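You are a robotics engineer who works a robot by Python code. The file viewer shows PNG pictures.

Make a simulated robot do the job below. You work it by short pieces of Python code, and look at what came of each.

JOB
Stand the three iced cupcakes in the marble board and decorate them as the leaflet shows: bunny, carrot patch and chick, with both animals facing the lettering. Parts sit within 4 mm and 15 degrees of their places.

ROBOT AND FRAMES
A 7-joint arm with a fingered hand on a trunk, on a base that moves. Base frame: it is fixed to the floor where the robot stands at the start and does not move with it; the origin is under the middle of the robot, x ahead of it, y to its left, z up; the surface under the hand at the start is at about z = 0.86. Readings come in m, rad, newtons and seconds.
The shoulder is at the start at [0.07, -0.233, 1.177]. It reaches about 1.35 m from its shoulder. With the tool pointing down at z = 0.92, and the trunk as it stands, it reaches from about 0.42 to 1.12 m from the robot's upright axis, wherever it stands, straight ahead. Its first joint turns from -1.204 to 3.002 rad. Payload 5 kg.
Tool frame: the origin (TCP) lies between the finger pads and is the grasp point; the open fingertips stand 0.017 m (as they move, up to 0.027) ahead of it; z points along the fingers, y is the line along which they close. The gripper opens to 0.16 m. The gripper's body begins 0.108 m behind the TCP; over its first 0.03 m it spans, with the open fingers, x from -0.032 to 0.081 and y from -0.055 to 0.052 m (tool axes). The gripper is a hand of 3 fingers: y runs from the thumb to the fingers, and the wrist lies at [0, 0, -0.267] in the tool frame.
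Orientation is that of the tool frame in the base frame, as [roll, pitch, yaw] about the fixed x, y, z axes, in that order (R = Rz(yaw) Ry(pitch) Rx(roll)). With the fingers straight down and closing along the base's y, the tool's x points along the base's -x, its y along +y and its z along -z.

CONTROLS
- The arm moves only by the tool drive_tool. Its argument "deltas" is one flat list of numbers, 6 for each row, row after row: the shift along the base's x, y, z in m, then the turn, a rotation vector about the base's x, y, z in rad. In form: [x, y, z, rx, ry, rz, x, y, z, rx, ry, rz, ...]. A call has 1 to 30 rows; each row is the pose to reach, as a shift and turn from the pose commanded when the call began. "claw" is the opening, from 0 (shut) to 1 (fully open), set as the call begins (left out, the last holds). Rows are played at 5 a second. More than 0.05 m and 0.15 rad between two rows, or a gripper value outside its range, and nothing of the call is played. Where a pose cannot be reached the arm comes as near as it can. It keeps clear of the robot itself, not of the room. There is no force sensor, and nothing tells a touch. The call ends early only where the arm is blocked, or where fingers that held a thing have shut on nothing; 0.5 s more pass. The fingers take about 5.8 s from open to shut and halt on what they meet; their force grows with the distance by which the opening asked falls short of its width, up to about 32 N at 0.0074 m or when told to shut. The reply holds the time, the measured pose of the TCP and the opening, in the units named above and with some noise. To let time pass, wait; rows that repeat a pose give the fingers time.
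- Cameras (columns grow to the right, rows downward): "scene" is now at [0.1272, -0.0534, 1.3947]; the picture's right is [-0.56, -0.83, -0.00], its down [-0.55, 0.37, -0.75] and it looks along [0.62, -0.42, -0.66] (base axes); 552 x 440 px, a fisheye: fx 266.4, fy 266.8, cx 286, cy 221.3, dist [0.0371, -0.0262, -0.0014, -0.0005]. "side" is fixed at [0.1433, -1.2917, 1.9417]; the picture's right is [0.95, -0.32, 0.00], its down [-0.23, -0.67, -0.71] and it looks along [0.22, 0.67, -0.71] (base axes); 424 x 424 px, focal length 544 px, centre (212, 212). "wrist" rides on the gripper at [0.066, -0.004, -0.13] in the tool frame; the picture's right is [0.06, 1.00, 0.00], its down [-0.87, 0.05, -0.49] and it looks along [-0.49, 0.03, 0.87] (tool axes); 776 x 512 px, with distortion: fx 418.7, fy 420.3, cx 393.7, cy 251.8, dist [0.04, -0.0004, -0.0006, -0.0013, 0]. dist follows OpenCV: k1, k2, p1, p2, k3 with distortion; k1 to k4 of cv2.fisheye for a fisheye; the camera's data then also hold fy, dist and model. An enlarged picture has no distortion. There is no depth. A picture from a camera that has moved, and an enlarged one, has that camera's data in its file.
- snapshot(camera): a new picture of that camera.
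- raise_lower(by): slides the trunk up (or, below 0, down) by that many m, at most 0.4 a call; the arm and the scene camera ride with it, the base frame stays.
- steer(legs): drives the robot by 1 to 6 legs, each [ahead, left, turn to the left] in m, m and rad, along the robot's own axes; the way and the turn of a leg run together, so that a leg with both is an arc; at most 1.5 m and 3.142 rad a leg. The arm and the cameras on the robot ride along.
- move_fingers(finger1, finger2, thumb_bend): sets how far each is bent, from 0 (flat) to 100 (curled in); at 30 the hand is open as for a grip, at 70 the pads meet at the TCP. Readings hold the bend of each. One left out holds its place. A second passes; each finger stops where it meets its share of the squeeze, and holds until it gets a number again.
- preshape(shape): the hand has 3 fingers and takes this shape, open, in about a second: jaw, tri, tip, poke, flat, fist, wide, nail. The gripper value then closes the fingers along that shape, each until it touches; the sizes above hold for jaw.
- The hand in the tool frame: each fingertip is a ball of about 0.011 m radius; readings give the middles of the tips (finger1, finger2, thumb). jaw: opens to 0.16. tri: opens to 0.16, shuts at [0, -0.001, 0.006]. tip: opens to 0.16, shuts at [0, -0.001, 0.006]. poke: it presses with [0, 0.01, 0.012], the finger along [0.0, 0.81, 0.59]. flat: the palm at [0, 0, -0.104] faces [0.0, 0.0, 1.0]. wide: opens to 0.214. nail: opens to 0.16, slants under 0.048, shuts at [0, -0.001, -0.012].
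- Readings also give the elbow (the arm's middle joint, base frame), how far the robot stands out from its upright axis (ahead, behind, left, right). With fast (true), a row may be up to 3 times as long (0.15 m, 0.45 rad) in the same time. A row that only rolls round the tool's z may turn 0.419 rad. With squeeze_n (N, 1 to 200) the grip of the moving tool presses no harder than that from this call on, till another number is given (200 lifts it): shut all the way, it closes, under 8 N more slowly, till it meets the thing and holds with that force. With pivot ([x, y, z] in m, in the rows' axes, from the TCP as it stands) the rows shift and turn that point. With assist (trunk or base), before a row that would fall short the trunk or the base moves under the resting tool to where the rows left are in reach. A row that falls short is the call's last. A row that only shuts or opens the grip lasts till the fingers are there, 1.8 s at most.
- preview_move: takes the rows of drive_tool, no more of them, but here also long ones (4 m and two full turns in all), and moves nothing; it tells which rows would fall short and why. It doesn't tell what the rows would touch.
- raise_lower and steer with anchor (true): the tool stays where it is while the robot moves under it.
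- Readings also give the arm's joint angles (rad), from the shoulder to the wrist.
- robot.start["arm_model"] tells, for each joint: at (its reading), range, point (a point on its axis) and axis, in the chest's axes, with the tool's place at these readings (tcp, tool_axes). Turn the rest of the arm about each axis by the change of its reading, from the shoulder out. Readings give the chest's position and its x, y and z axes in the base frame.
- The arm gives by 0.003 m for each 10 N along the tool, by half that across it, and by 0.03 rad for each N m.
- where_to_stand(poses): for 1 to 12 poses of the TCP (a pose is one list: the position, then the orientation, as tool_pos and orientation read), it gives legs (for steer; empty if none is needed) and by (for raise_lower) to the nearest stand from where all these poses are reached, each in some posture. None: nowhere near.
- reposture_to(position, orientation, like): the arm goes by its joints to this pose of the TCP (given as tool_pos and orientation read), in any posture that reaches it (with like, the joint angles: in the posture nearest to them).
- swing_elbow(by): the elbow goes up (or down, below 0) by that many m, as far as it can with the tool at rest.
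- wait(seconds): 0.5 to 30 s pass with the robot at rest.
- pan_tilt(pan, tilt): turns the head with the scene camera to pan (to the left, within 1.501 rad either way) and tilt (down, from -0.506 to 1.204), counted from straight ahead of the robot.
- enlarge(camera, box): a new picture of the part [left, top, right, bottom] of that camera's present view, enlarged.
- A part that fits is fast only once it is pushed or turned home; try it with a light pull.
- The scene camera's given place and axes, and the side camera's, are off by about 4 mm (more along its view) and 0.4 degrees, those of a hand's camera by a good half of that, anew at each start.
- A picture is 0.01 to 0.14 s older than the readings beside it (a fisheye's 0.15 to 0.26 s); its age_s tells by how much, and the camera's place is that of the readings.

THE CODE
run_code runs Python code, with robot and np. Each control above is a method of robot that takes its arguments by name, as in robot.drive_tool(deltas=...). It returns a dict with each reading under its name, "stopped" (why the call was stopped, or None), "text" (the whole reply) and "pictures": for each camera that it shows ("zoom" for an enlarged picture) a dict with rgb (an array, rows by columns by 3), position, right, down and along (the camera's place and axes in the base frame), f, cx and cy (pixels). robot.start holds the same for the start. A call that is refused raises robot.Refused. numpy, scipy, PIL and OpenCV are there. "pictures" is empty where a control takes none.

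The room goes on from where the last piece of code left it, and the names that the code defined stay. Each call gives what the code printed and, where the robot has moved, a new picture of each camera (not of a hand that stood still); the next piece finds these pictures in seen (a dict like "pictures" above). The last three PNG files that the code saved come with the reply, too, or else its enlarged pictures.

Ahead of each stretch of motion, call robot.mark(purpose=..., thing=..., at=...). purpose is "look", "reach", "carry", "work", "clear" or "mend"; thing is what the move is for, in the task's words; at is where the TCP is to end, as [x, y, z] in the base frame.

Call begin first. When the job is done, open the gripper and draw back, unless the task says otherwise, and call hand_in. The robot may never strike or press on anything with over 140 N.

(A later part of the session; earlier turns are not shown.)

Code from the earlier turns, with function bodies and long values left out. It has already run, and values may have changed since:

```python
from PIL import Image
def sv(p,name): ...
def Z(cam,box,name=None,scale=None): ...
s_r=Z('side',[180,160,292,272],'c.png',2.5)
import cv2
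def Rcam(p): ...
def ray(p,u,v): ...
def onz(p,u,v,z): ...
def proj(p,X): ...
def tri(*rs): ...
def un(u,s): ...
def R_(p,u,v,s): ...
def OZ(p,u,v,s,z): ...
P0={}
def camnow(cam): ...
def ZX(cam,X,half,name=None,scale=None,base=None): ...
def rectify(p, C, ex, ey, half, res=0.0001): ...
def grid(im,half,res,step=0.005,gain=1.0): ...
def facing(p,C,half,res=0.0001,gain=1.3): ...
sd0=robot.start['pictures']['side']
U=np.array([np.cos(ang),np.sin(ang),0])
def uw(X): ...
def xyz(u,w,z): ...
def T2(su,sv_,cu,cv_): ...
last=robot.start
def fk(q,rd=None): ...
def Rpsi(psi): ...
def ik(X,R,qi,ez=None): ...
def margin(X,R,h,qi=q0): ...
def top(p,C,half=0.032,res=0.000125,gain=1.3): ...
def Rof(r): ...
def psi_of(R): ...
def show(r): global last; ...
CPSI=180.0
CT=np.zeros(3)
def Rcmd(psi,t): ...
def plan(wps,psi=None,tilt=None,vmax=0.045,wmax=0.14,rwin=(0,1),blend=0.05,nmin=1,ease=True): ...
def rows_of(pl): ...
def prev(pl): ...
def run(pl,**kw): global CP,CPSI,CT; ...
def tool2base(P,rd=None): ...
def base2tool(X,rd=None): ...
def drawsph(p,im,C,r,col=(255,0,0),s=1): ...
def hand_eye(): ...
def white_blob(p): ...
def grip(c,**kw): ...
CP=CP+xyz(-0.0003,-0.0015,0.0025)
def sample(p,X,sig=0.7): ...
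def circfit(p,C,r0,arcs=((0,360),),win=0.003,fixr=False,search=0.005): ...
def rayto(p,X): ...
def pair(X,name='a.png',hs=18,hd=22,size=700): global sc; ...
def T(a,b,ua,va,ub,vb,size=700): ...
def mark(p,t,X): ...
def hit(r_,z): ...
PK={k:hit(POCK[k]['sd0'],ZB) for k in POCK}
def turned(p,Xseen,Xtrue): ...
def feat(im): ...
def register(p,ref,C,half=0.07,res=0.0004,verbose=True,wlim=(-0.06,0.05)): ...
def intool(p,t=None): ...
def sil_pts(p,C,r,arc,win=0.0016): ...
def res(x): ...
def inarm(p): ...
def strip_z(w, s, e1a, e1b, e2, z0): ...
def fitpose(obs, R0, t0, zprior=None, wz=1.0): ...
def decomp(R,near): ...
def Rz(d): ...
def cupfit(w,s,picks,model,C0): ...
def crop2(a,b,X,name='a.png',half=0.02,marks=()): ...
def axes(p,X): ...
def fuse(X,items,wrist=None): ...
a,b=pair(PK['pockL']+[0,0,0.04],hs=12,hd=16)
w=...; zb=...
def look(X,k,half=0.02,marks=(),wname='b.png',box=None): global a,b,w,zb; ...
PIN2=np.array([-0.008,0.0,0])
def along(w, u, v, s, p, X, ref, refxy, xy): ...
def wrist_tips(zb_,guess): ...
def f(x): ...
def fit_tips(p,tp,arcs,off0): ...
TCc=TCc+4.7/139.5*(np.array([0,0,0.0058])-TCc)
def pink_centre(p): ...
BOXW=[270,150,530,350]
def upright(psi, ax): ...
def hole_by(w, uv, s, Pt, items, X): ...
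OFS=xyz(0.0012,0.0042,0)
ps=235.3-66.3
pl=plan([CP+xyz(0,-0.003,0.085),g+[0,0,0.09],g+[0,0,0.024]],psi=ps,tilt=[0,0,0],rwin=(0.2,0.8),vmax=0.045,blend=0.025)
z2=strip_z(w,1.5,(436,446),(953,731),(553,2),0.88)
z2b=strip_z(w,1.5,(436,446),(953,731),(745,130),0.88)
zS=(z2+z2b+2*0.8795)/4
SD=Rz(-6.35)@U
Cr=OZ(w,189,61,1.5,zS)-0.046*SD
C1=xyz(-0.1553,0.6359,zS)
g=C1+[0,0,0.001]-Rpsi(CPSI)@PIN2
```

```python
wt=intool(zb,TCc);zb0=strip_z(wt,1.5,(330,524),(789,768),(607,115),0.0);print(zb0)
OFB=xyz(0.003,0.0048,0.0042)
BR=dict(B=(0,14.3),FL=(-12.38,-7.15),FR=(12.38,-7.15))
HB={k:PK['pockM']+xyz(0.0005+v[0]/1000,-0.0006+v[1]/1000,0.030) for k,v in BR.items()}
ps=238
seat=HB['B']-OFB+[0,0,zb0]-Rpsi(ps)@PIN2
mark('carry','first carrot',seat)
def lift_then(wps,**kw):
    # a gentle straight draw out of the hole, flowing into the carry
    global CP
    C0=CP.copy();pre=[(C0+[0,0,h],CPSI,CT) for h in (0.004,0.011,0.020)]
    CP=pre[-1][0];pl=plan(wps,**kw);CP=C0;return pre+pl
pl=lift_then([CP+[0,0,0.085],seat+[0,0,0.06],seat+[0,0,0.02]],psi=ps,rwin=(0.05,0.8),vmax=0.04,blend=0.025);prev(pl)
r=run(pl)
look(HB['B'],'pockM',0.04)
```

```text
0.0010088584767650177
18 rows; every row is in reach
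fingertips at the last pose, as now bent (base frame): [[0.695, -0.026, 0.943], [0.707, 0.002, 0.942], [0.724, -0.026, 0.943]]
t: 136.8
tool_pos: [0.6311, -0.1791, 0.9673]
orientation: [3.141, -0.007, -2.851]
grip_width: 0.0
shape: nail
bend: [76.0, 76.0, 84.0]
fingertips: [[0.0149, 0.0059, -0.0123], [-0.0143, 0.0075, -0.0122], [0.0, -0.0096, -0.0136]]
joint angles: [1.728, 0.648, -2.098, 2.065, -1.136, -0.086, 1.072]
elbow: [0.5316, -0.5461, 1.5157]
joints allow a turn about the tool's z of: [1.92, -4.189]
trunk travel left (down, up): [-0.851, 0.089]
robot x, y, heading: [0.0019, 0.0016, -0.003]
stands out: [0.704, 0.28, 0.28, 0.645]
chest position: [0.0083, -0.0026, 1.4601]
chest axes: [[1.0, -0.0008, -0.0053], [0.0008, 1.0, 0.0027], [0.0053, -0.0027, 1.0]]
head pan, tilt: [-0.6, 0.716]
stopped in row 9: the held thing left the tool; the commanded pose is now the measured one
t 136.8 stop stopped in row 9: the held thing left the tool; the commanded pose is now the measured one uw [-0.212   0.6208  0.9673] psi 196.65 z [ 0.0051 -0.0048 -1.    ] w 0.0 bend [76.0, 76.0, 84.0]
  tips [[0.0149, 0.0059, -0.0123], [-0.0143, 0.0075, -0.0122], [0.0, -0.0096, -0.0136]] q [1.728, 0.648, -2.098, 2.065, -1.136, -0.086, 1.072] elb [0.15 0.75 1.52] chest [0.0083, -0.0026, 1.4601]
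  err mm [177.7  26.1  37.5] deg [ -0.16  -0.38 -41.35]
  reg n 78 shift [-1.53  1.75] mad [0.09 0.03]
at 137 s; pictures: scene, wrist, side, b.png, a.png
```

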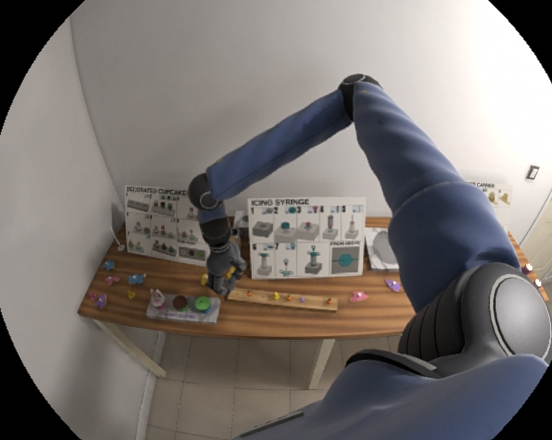

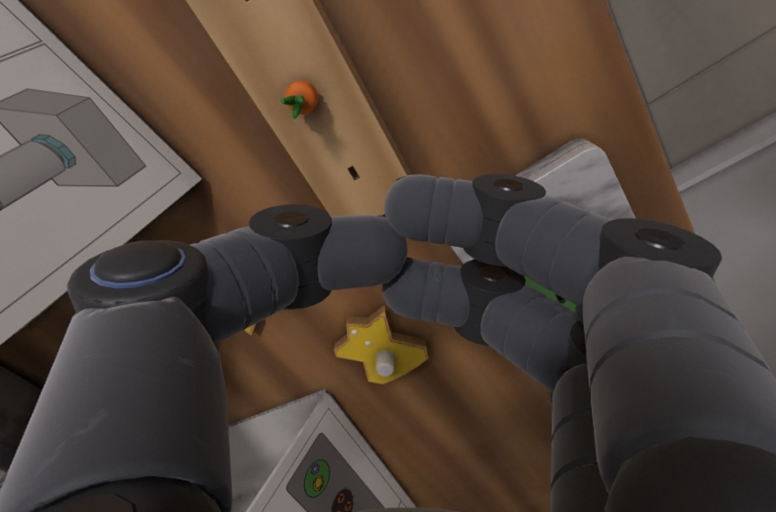

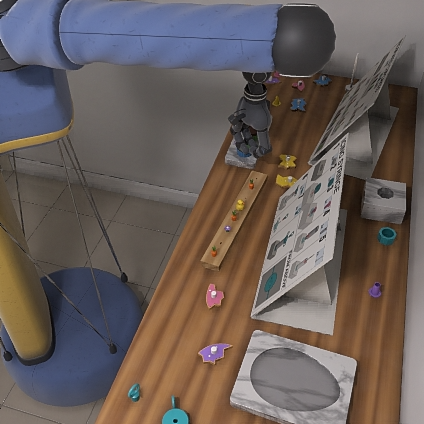

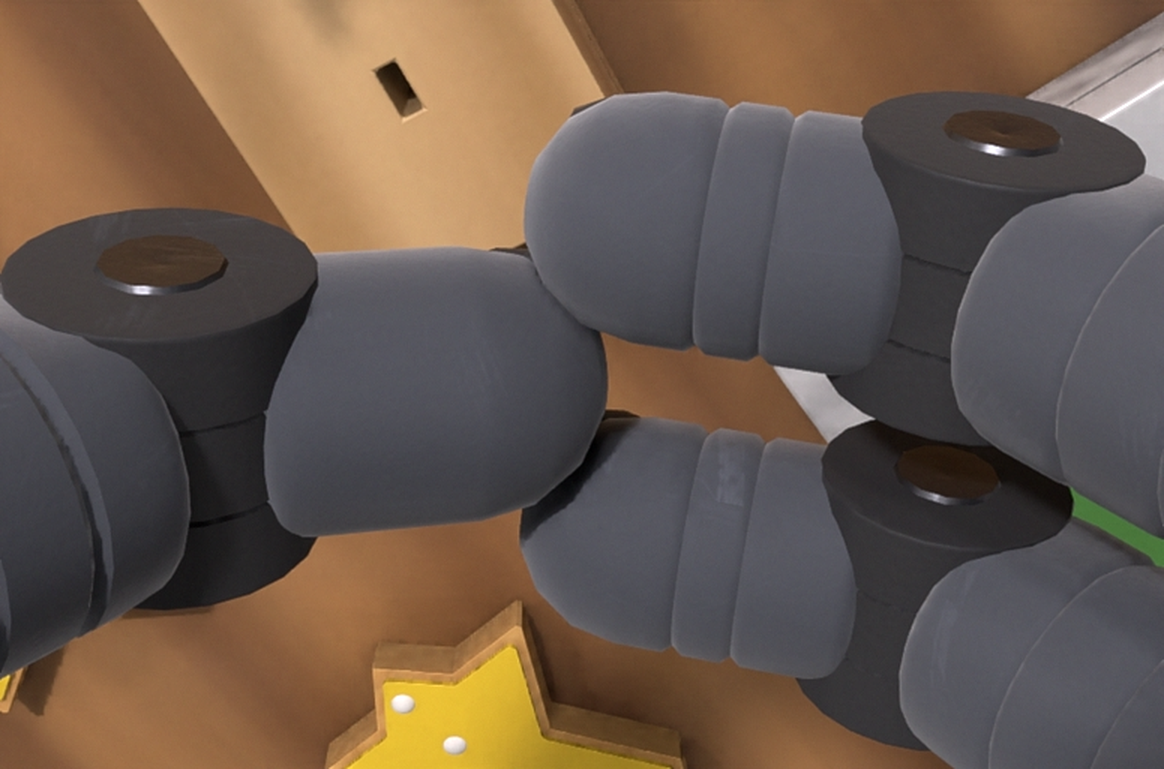

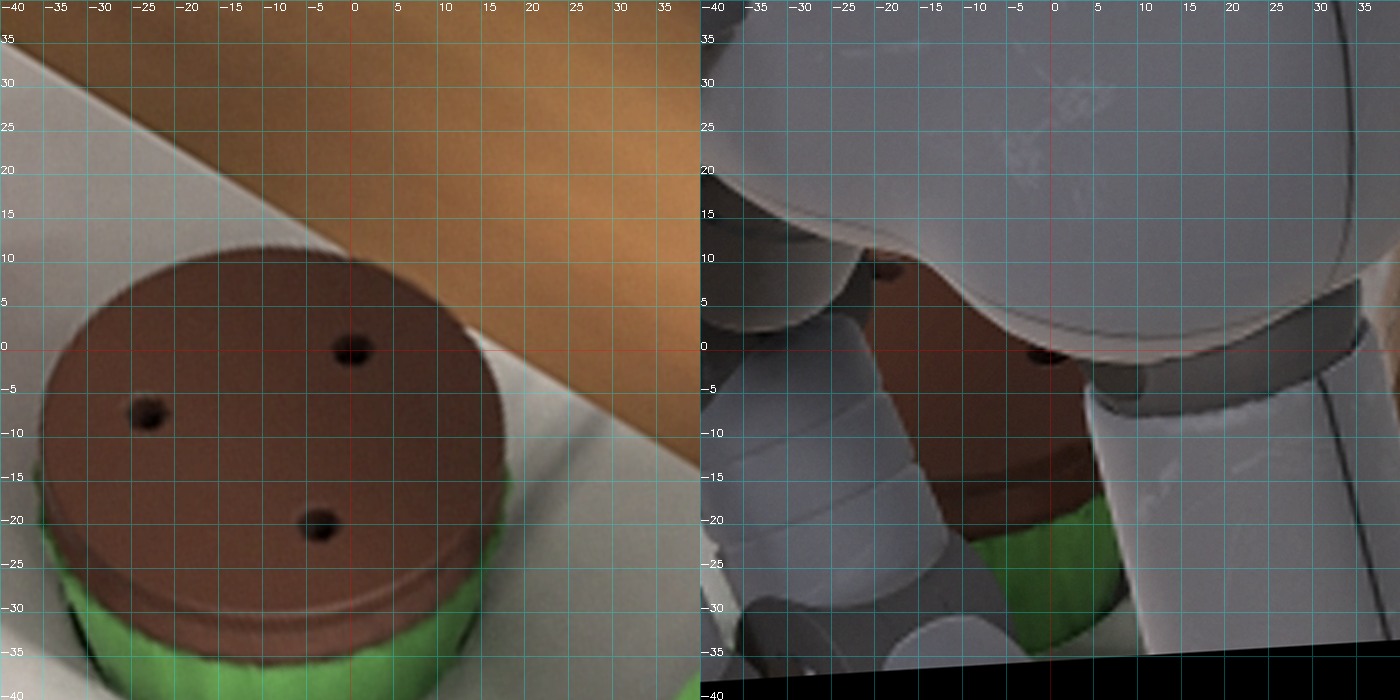

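```python
def rebase():
    global CP,CPSI,CT
    CP=np.array(last['tool_pos']);CPSI,CT=decomp(Rof(last),psi_of(Rof(last)))
rebase();CP=CP-[0,0,0.0005];print(uw(CP),CPSI,CT)
s_r2=Z('side',[180,160,292,272])
Image.fromarray(np.hstack([cv2.resize(p['rgb'],(760,760),interpolation=cv2.INTER_CUBIC) for p in (s_r,s_r2)])).save('a.png')
zc=Z('wrist',[225,-0,405,200],'b.png',1.5);w=inarm(zc)
```

```text
[-0.212   0.6208  0.9668] 196.6496137597906 [-0.0014  0.0069  0.    ]
at 137 s; pictures: a.png, b.png
```

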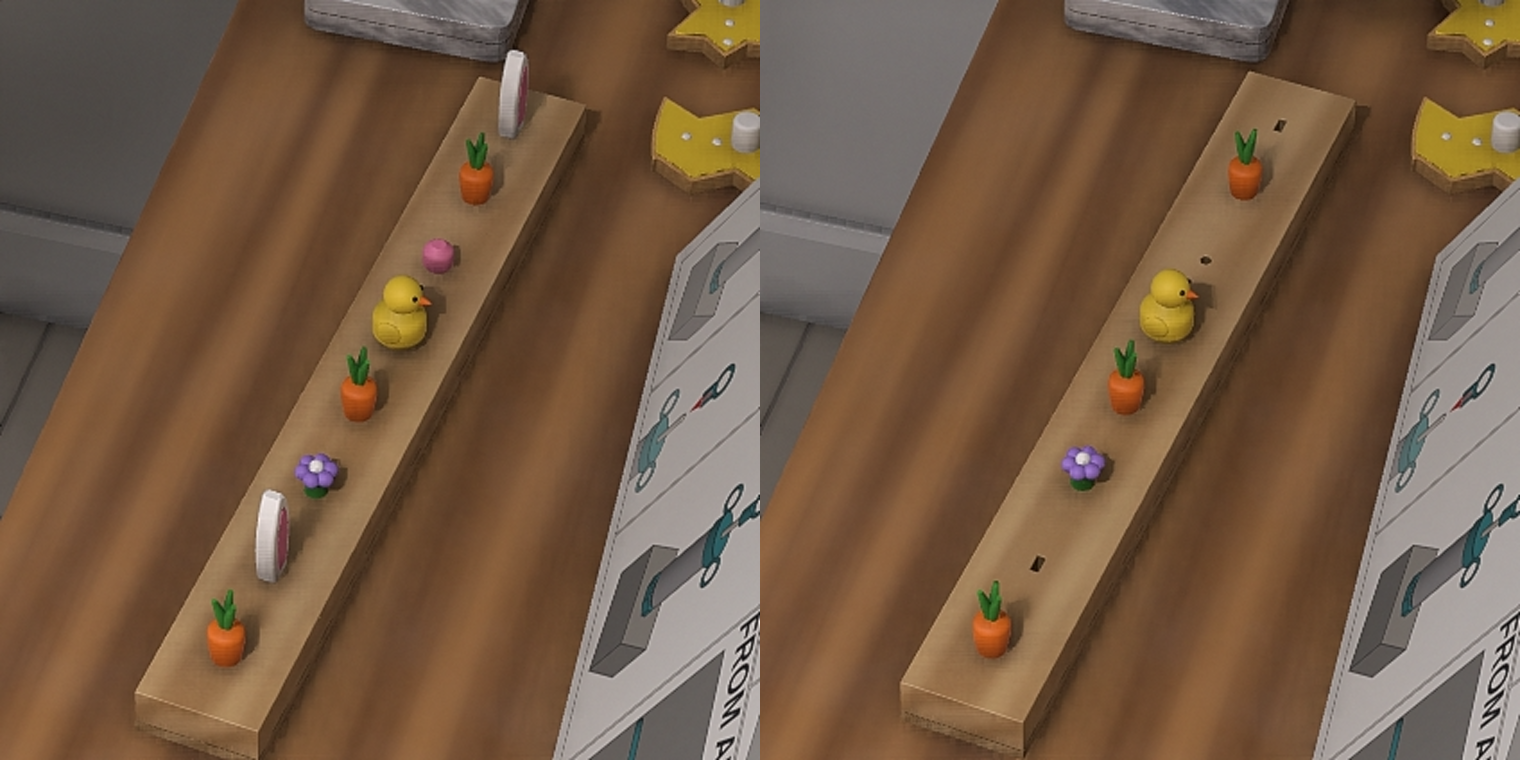

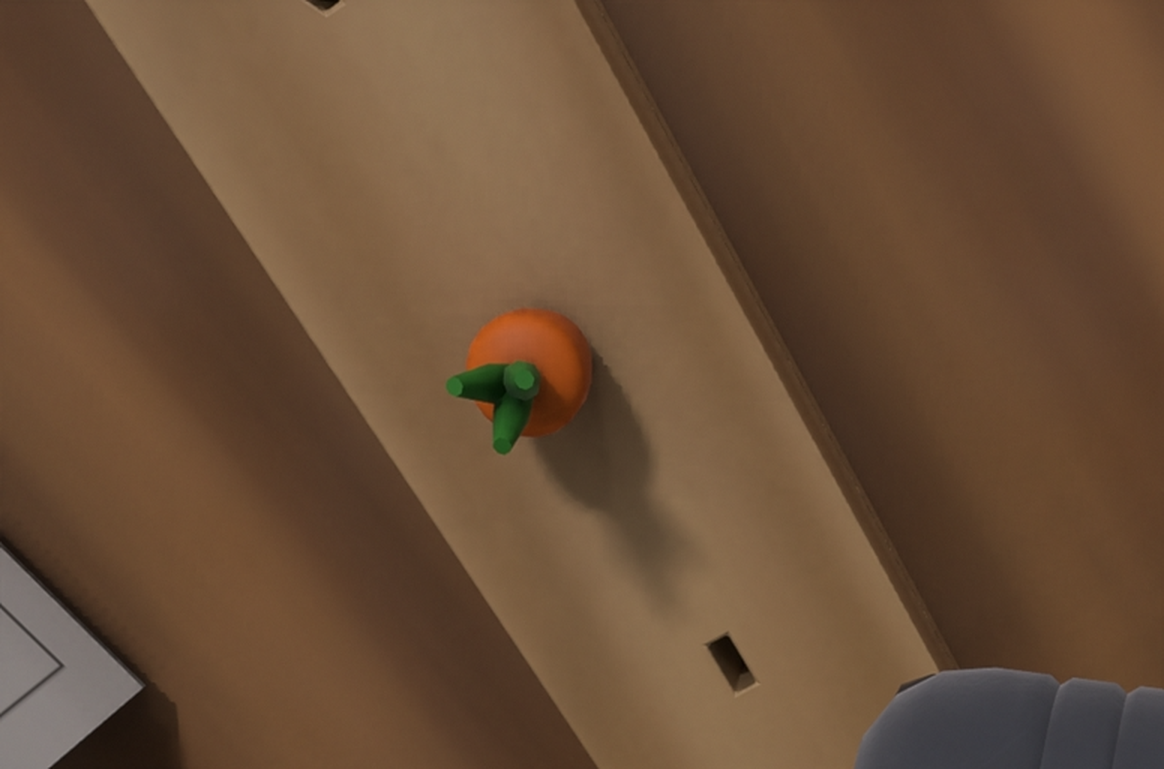

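```python
def leaves(w,pts,z,s=1.5):
    L=np.array([OZ(w,u,v,s,z) for u,v in pts]);c=L.mean(0)
    an=np.degrees(np.angle(np.sum([np.exp(3j*np.arctan2(*uw(l-c)[1::-1])) for l in L])))/3
    return c,an
C1n,an=leaves(w,[(456,386),(524,377),(502,445)],zS+0.032);C1n[2]=zS;print(uw(C1n),uw(C1n-C1),an)
C1=C1n;ps=257
g=C1+[0,0,0.001]-Rpsi(ps)@PIN2
mark('mend','first carrot',g)
r=run(plan([g+[0,0,0.07],g+[0,0,0.026]],psi=ps,tilt=[0,0,0],rwin=(0,0.75),vmax=0.03,blend=0.02),claw=0.125,squeeze_n=200)
look(P0['car1']+[0,0,0.01],None,0.045)
```

```text
[-0.1606  0.6382  0.8794] [-0.0053  0.0023  0.    ] 30.762799301308018
t 140.5 stop None uw [-0.1527  0.6409  0.9069] psi 256.98 z [ 0.0008 -0.0046 -1.    ] w 0.0185 bend [70.0, 71.0, 55.0]
  tips [[0.0151, 0.0206, -0.0106], [-0.0141, 0.0211, -0.0113], [-0.0004, -0.0216, -0.0134]] q [1.67, 0.74, -2.168, 2.053, -1.065, -0.171, -0.096] elb [0.2  0.75 1.48] chest [0.0059, -0.0065, 1.459]
  err mm [ 0.5 -0.3  0.5] deg [-0.27 -0.04 -0.02]
at 140 s; pictures: scene, wrist, side, b.png, a.png
```

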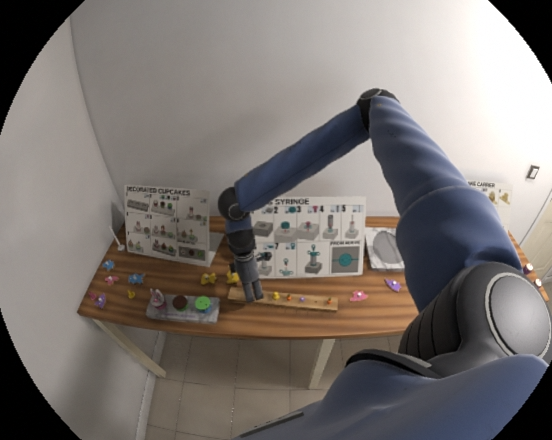

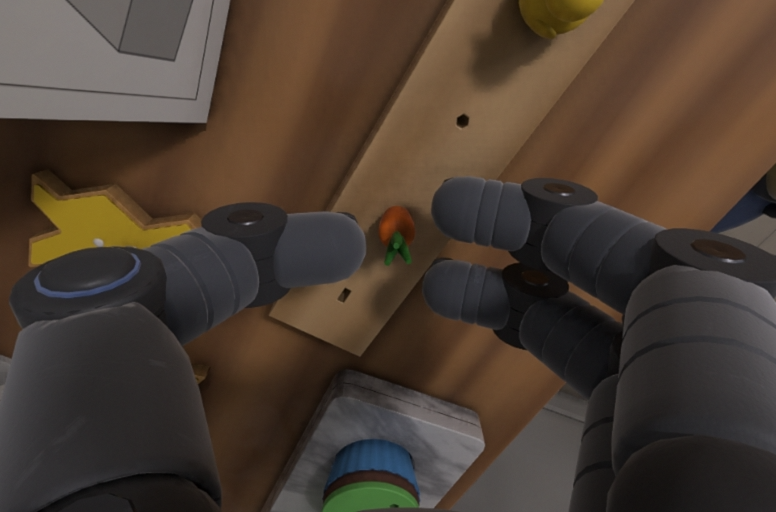

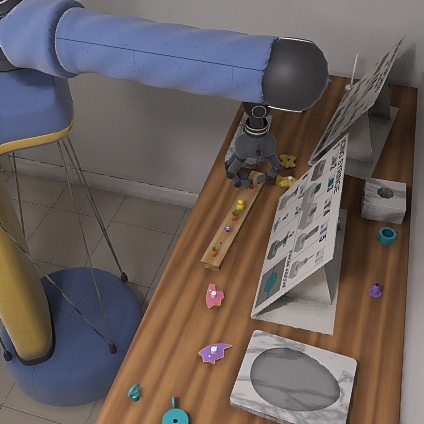

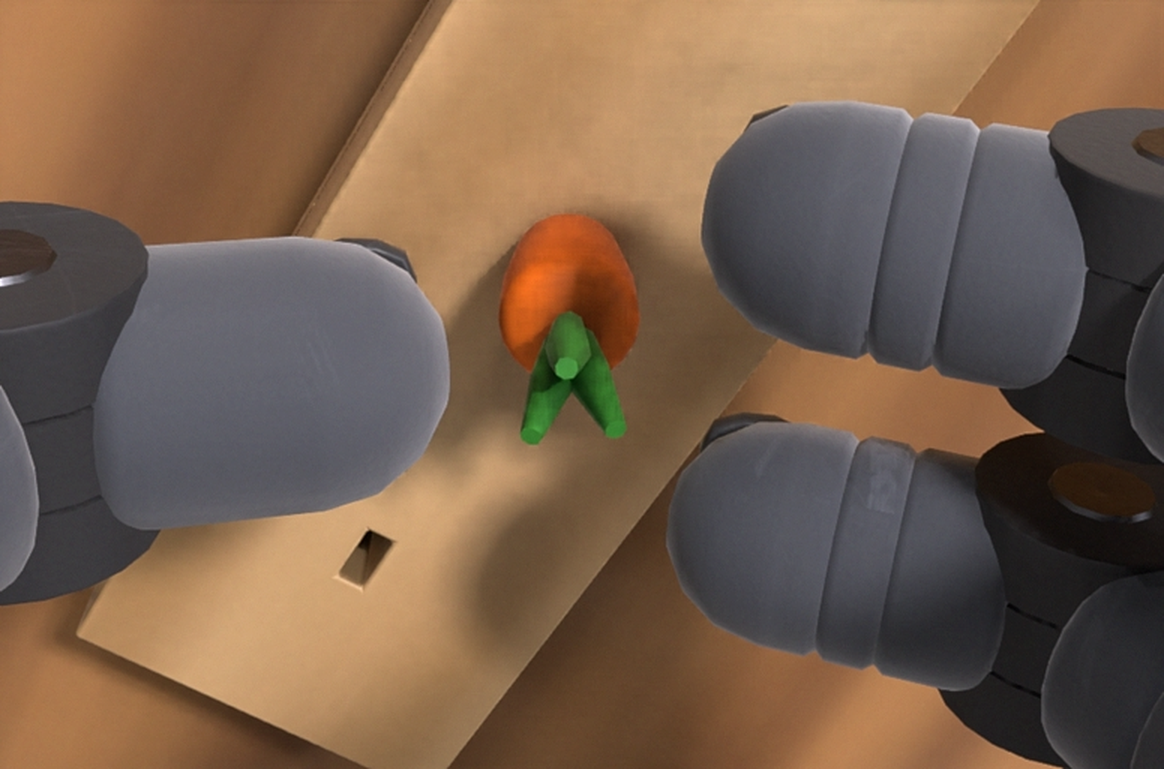

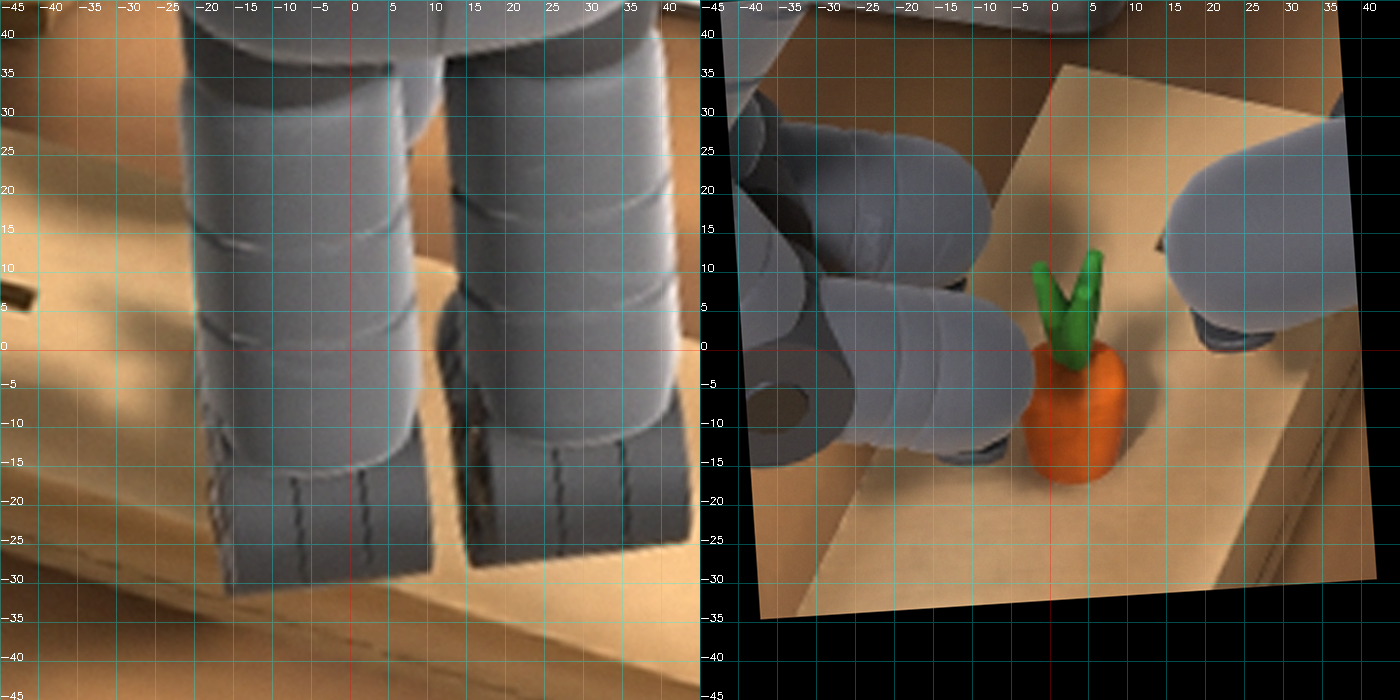

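```python
z2=strip_z(w,1.5,(1038,0),(447,768),(452,0),0.88);z2b=strip_z(w,1.5,(1038,0),(447,768),(78,636),0.88);print(z2,z2b)
zS=(z2+z2b+0.8795)/3
C1,an=leaves(w,[(566,368),(532,435),(615,428)],zS+0.032);C1[2]=zS;print(uw(C1),an,uw(OZ(w,569,314,1.5,zS+0.013)))
PIN2=np.array([-0.0079,-0.0002,0])
g=C1+[0,0,0.0008]-Rpsi(CPSI)@PIN2
r=run(plan([np.r_[g[:2],CP[2]-0.006],g],vmax=0.008,blend=0.003))
look(P0['car1']+[0,0,0.005],None,0.04)
```

```text
0.8783951322926544 0.8778593024877029
[-0.1593  0.6383  0.8786] 30.99752736168587 [-0.1593  0.6384  0.8916]
t 141.9 stop None uw [-0.1516  0.6426  0.8797] psi 256.98 z [ 0.0008 -0.0046 -1.    ] w 0.019 bend [71.0, 71.0, 55.0]
  tips [[0.0154, 0.0202, -0.0123], [-0.0141, 0.0211, -0.0113], [-0.0004, -0.0216, -0.0134]] q [1.628, 0.733, -2.173, 2.025, -1.04, -0.197, -0.117] elb [0.19 0.75 1.46] chest [0.0058, -0.0065, 1.4591]
  err mm [0.4 1.5 0.3] deg [-0.27 -0.04 -0.02]
at 142 s; pictures: scene, wrist, side, b.png, a.png
```

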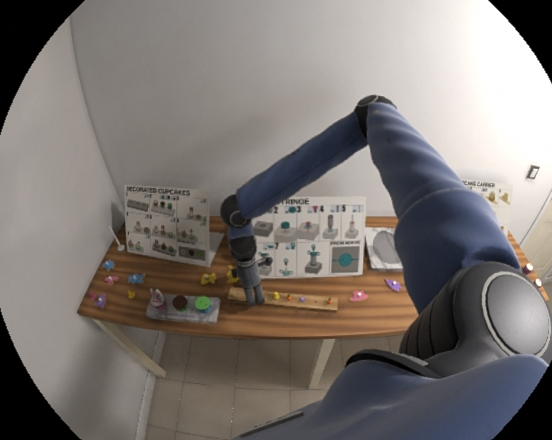

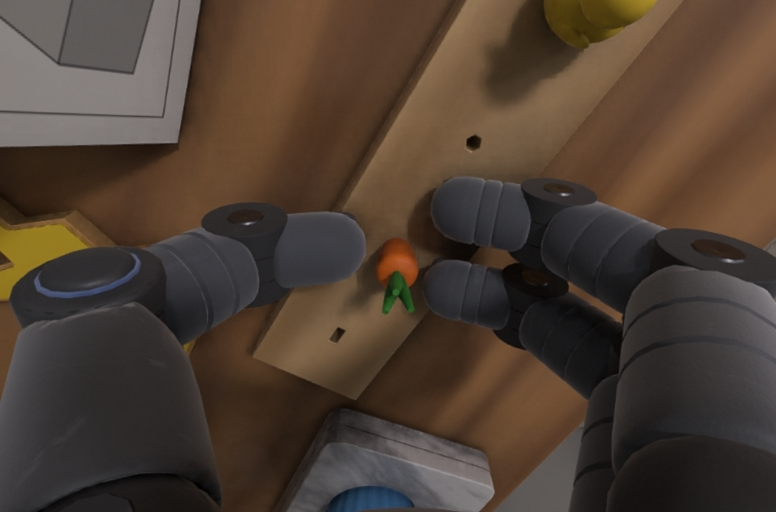

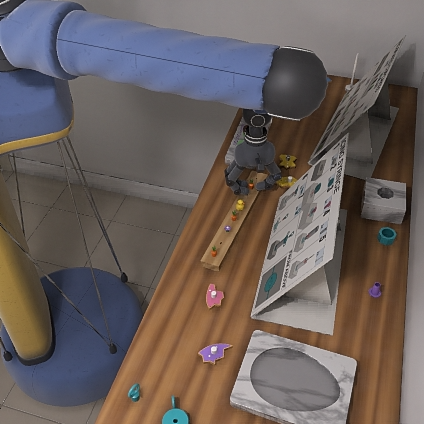

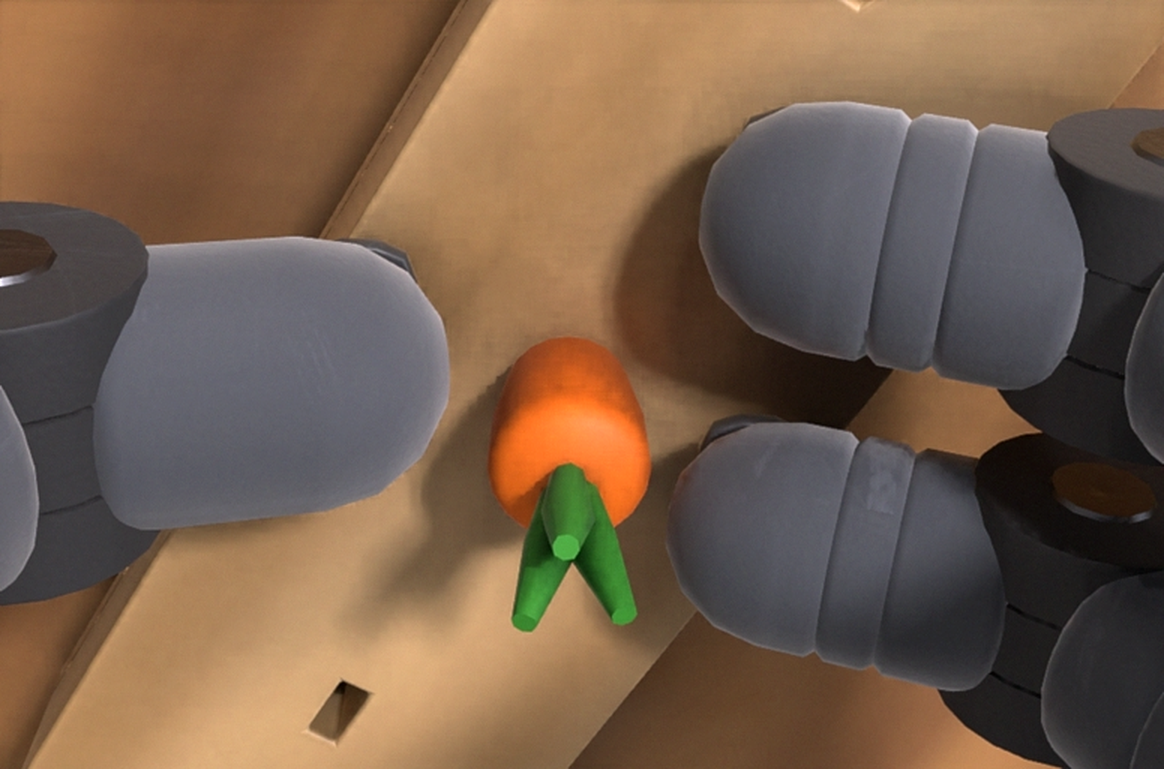

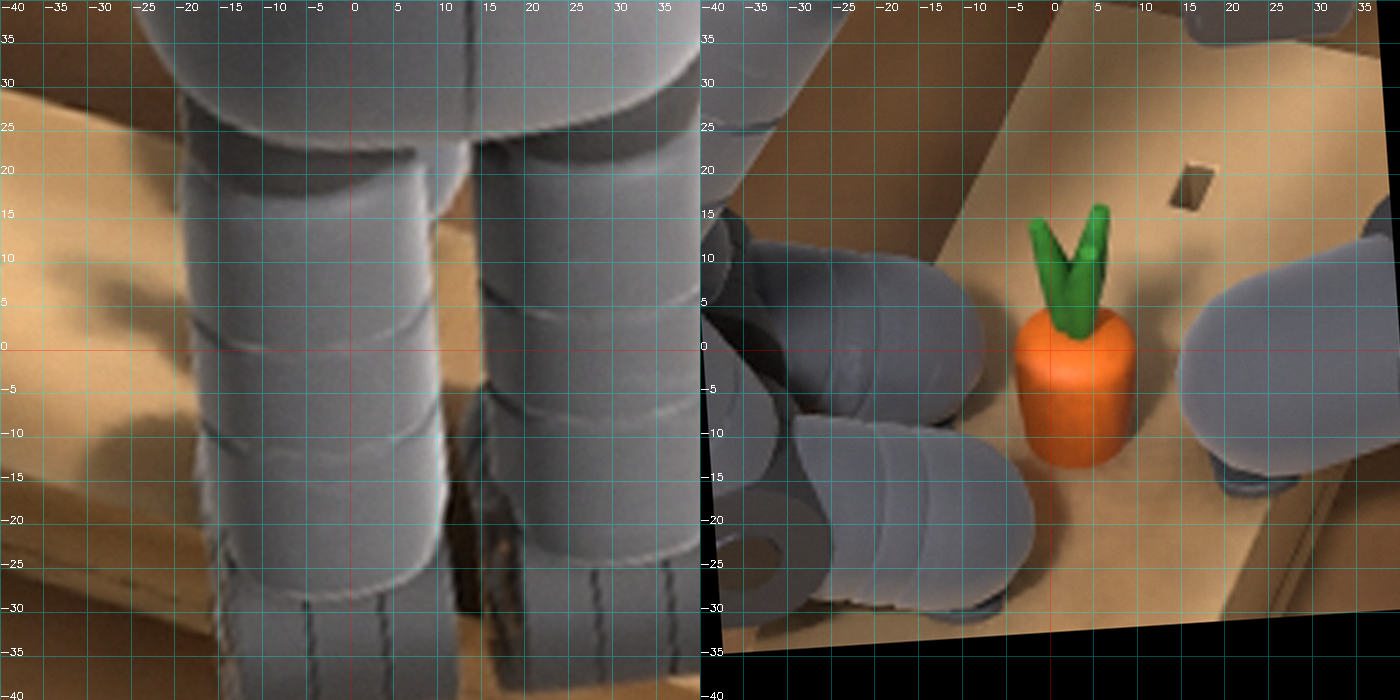

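```python
wt=intool(zb,TCc);zb0=strip_z(wt,1.5,(1164,45),(569,768),(497,0),0.0);print(zb0,OZ(wt,570,463,1.5,zb0-0.013))
r=grip(0,squeeze_n=4)
b1=ZX('side',P0['car1']+[0,0,0.015],14,base=sd0)
seat=HB['B']-OFB+[0,0,zb0]-Rpsi(231)@PIN2
mark('carry','first carrot',seat)
r=run([(CP+[0,0,h],CPSI,CT) for h in (0.002,0.0045,0.007,0.010,0.013,0.017)])
look(P0['car1']+[0,0,0.005],None,0.04)
crop2(b1,b,P0['car1']+[0,0,0.005],half=0.04)
```

```text
0.0020813811082225075 [-0.0081  0.0003 -0.0109]
t 143.3 stop None uw [-0.1514  0.6426  0.8793] psi 256.98 z [ 0.0008 -0.0046 -1.    ] w 0.0054 bend [75.0, 73.0, 59.0]
  tips [[0.0149, 0.0101, -0.0122], [-0.0145, 0.0137, -0.0125], [0.0, -0.0146, -0.014]] q [1.628, 0.731, -2.182, 2.019, -1.031, -0.199, -0.122] elb [0.19 0.75 1.47] chest [0.006, -0.0053, 1.4617]
  err mm [ 0.6  1.6 -0.1] deg [-0.27 -0.04 -0.02]
t 145.1 stop None uw [-0.1527  0.6417  0.896 ] psi 256.98 z [ 0.0008 -0.0046 -1.    ] w 0.0048 bend [75.0, 73.0, 59.0]
  tips [[0.0149, 0.0101, -0.0122], [-0.0149, 0.014, -0.0108], [0.0, -0.0146, -0.014]] q [1.648, 0.74, -2.171, 2.04, -1.052, -0.187, -0.108] elb [0.2  0.75 1.48] chest [0.0064, -0.0056, 1.4617]
  err mm [-0.7  0.6 -0.4] deg [-0.27 -0.04 -0.02]
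at 145 s; pictures: scene, wrist, side, b.png, a.png
```

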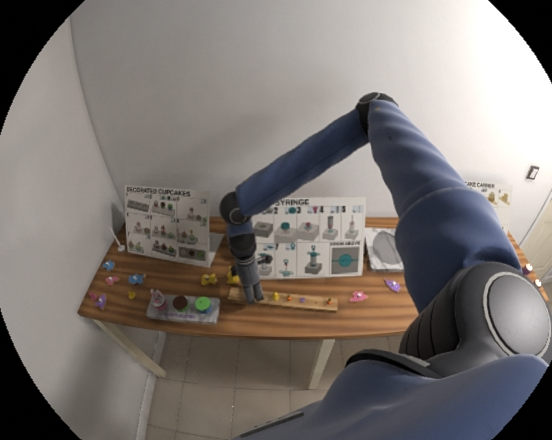

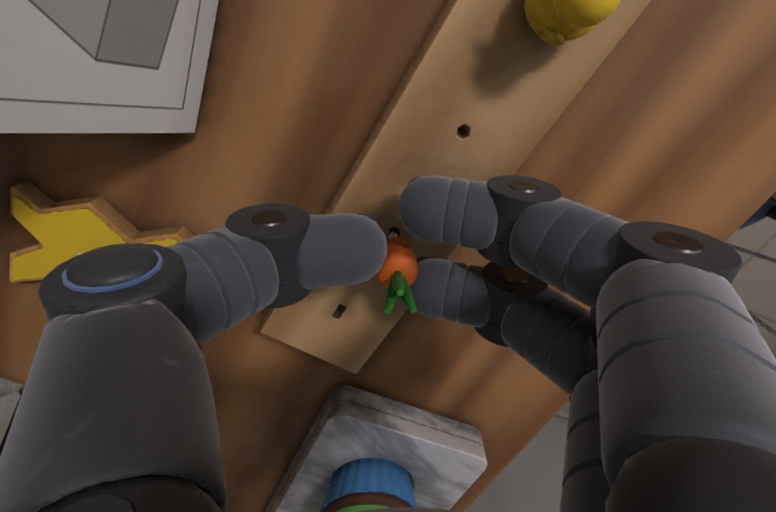

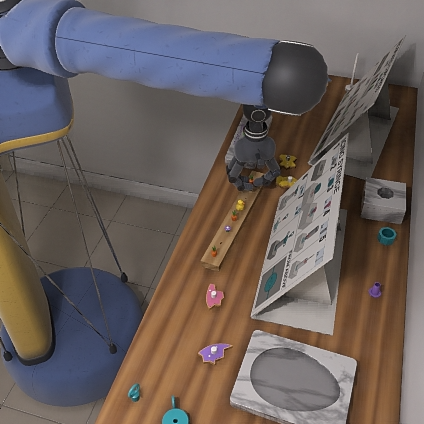

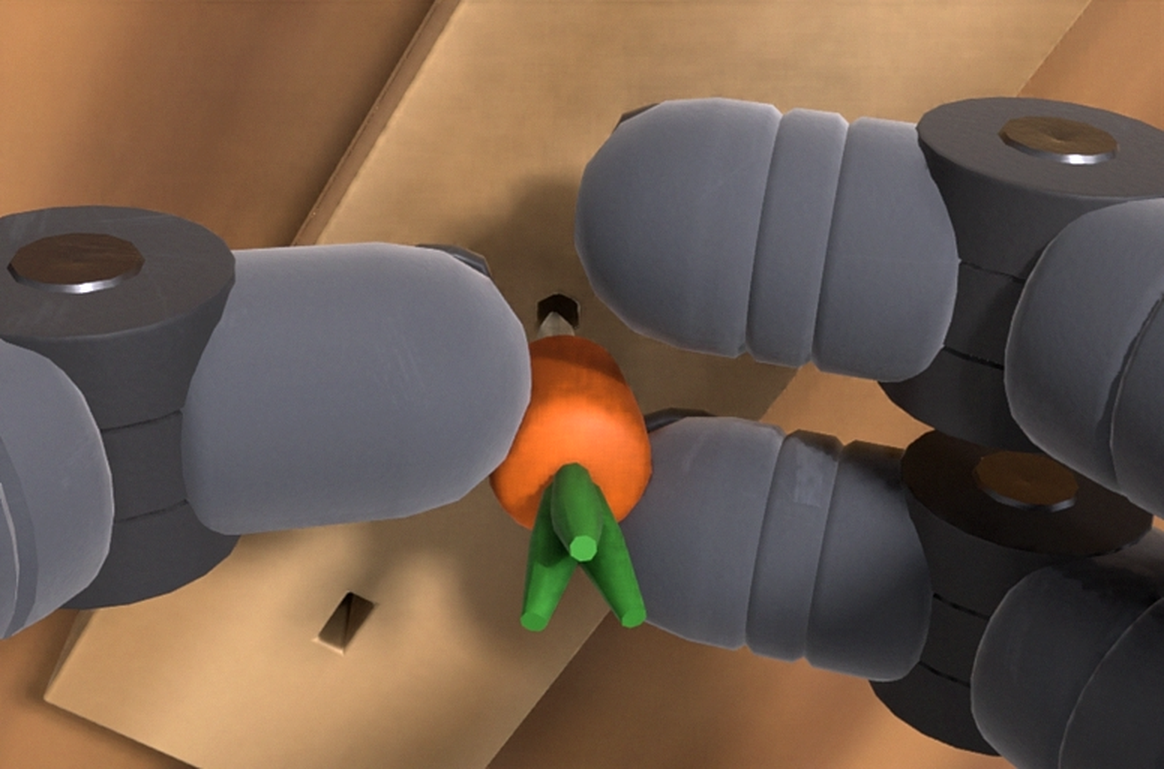

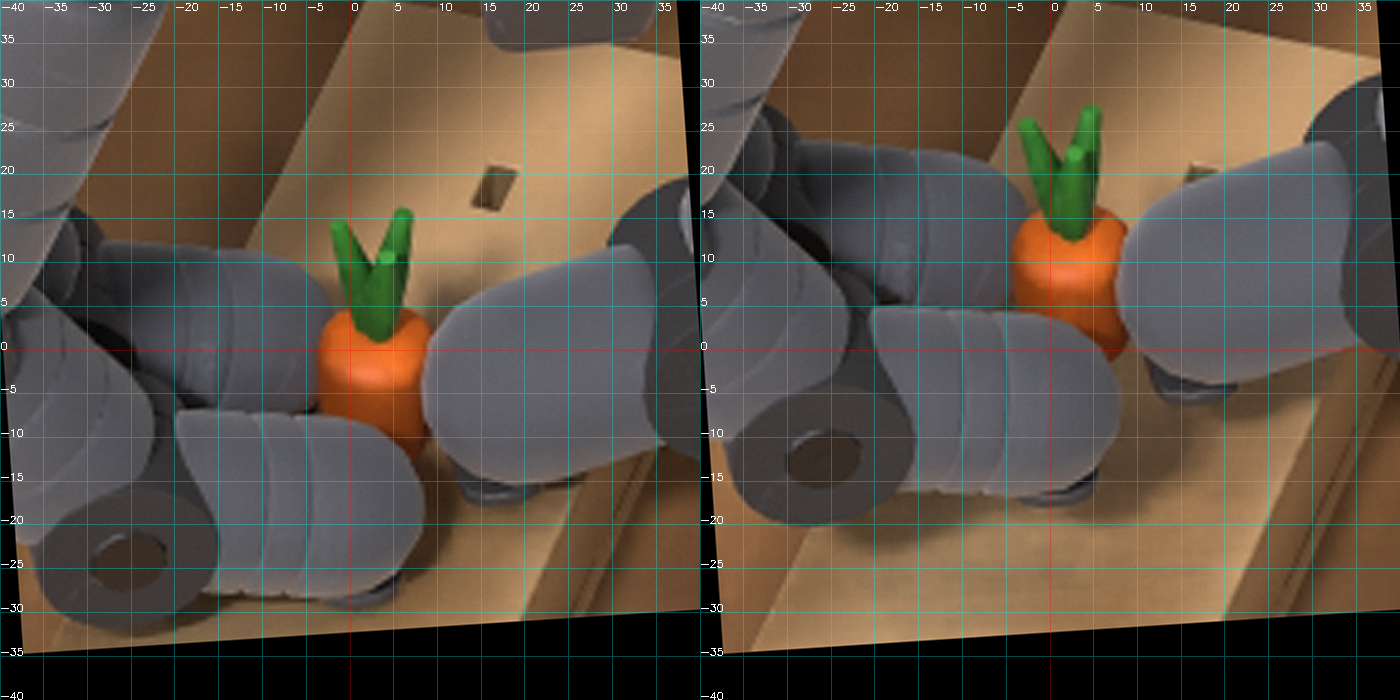

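```python
PEG=0.0135
def carrot_pose(zb_,lv,tip,zb0,s=1.5):
    wt=intool(zb_,TCc);L=np.array([OZ(wt,u,v,s,zb0-0.032) for u,v in lv]);c=L.mean(0);t=OZ(wt,*tip,s,zb0+PEG)
    ax=(c-t)/np.linalg.norm(c-t);an=np.degrees(np.angle(np.sum([np.exp(3j*np.arctan2(-(l-c)[1],(l-c)[0])) for l in L])))/3
    print('  tip',t,'lean',np.degrees(ax[:2]),'leaf from tool x',round(an,1));return t,ax,an
Ctip,ax,an=carrot_pose(zb,[(583,548),(533,621),(634,618)],(554,317),zb0)
ps=235.3-an;tl=upright(ps,ax);Rt=Rcmd(ps,tl)
hov=HB['B']-OFB+[0,0,0.006]-Rt@Ctip
pl=plan([CP+[0,0,0.065],hov+[0,0,0.035],hov],psi=ps,tilt=tl,rwin=(0.1,0.8),vmax=0.04,blend=0.025);prev(pl)
r=run(pl)
look(HB['B'],'pockM',0.04)
```

```text
tip [-0.0075 -0.0012  0.0156] lean [-0.6228  2.9678] leaf from tool x 5.0
12 rows; every row is in reach
fingertips at the last pose, as now bent (base frame): [[0.693, -0.023, 0.943], [0.709, 0.003, 0.943], [0.722, -0.027, 0.944]]
t 148.7 stop None uw [-0.3906  0.5919  0.9308] psi 230.57 z [-0.0184 -0.0522 -0.9985] w 0.0044 bend [75.0, 73.0, 59.0]
  tips [[0.0148, 0.0085, -0.0125], [-0.0149, 0.014, -0.0108], [0.0, -0.0146, -0.014]] q [1.614, 0.367, -2.005, 1.754, -1.115, 0.003, 0.489] elb [-0.02  0.73  1.47] chest [0.0083, -0.0033, 1.4612]
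  err mm [-0.6 -1.4  0.5] deg [-0.09  0.19  0.3 ]
  reg n 80 shift [-2.07  2.12] mad [0.09 0.02]
at 149 s; pictures: scene, wrist, side, b.png, a.png
```

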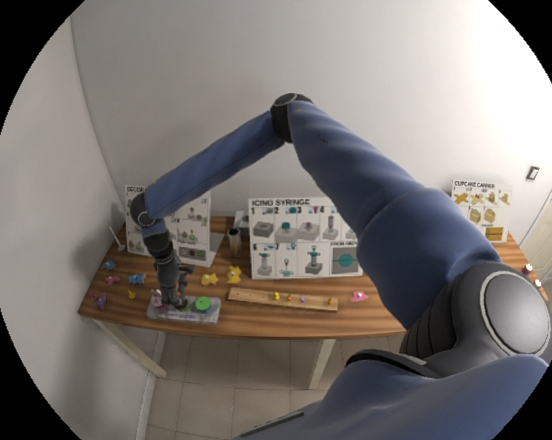

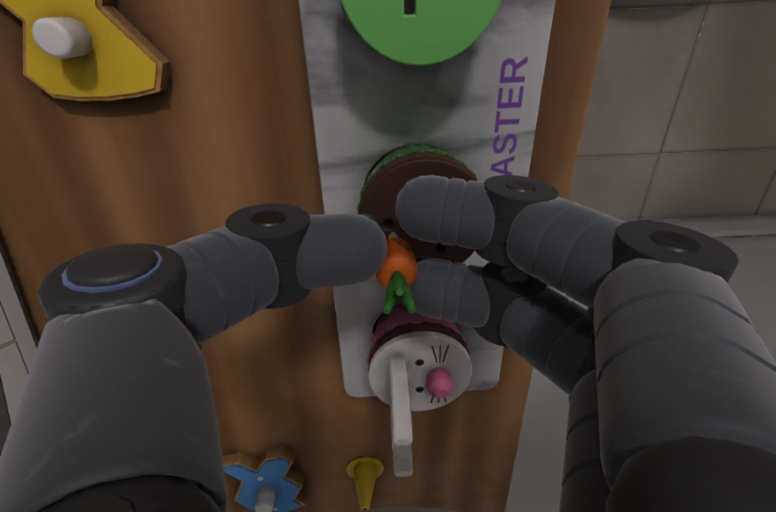

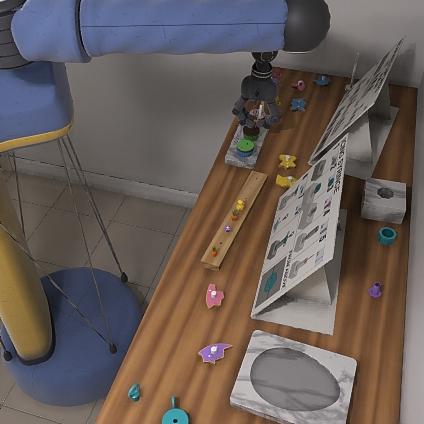

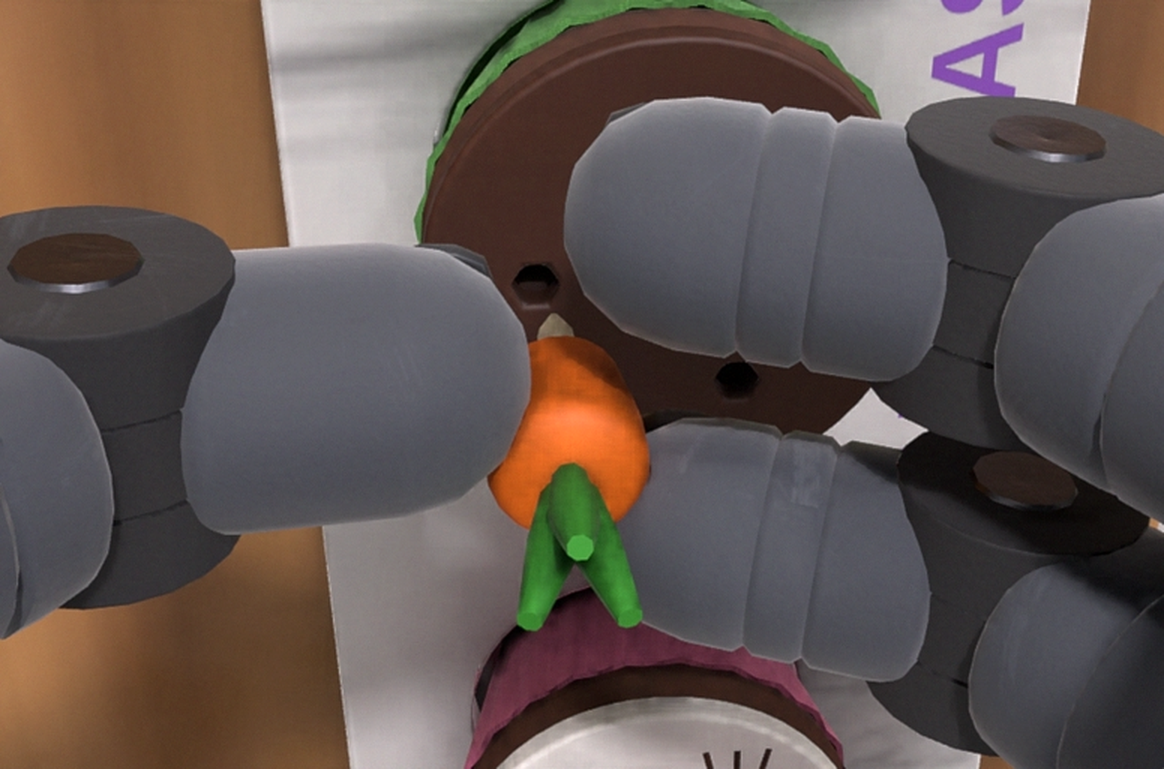

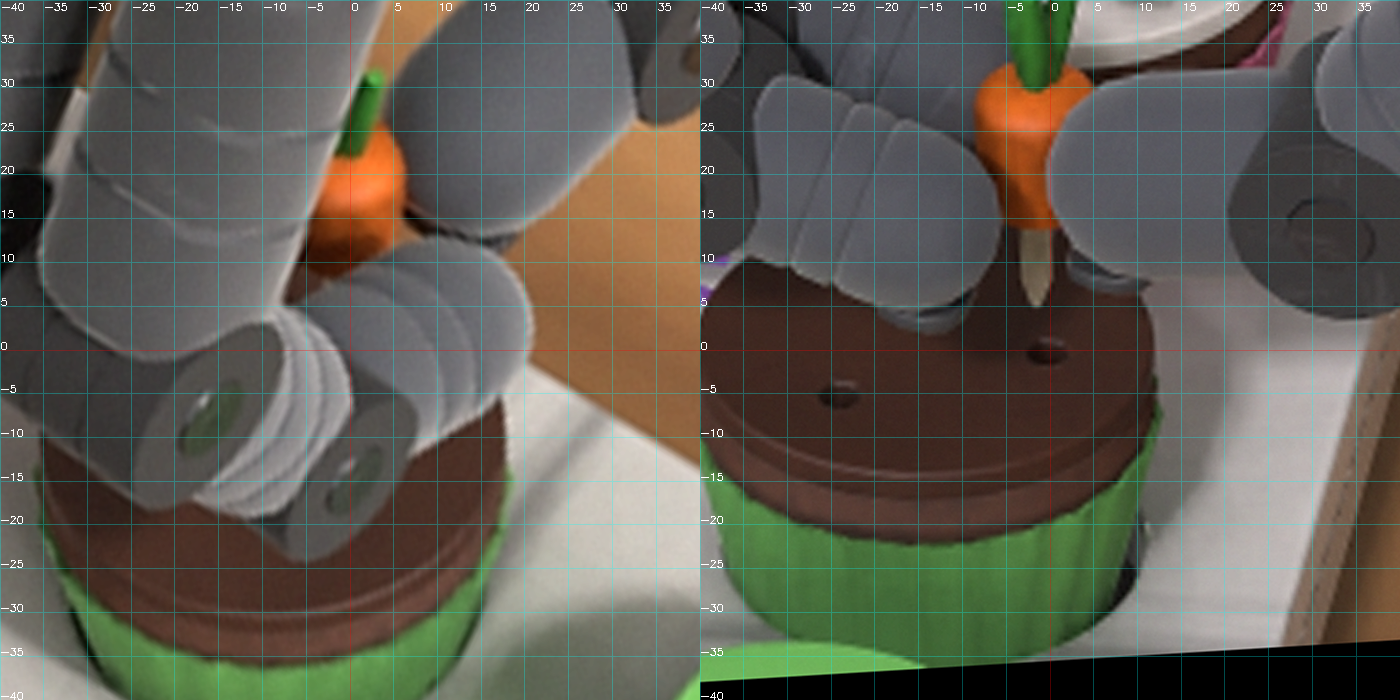

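```python
Ctip,ax,an=carrot_pose(zb,[(580,547),(530,620),(630,618)],(554,317),zb0)
tipw=CP+Rof(last)@Ctip;Hw=OZ(w,536,285,1.5,tipw[2]-0.006);print(uw(tipw-Hw)*1000)
off=fuse(HB['B'],[(a,(-1.0,0),(0.6,0)),(b,(-1.2,5.3),(1,1))],(w,Hw,tipw-Hw,1))
print('OFB',uw(HB['B']-(tipw-off)))
def centre(off,h=0.002):
    tgt=CP-off+[0,0,h];return run(plan([tgt],vmax=0.003))
r=centre(off)
look(HB['B'],'pockM',0.025,box=[340,205,460,320])
```

```text
tip [-0.0075 -0.0012  0.0156] lean [-0.5653  2.6475] leaf from tool x 4.5
[-0.6315 -1.5382  6.    ]
  offset [-0.4651 -1.3931  6.1256] res [-0.14  0.   -0.09  0.06  0.14 -0.1 ]
OFB [0.0026 0.0035 0.0043]
t 149.5 stop None uw [-0.3888  0.595   0.9269] psi 230.57 z [-0.0184 -0.0522 -0.9985] w 0.0044 bend [75.0, 73.0, 59.0]
  tips [[0.0148, 0.0085, -0.0125], [-0.0149, 0.014, -0.0108], [0.0, -0.0146, -0.014]] q [1.609, 0.368, -2.007, 1.751, -1.114, -0.002, 0.483] elb [-0.01  0.73  1.47] chest [0.0083, -0.0036, 1.4611]
  err mm [0.8 0.3 0.7] deg [-0.09  0.19  0.3 ]
  reg n 80 shift [-1.58  1.86] mad [0.07 0.03]
at 150 s; pictures: scene, wrist, side, b.png, a.png
```

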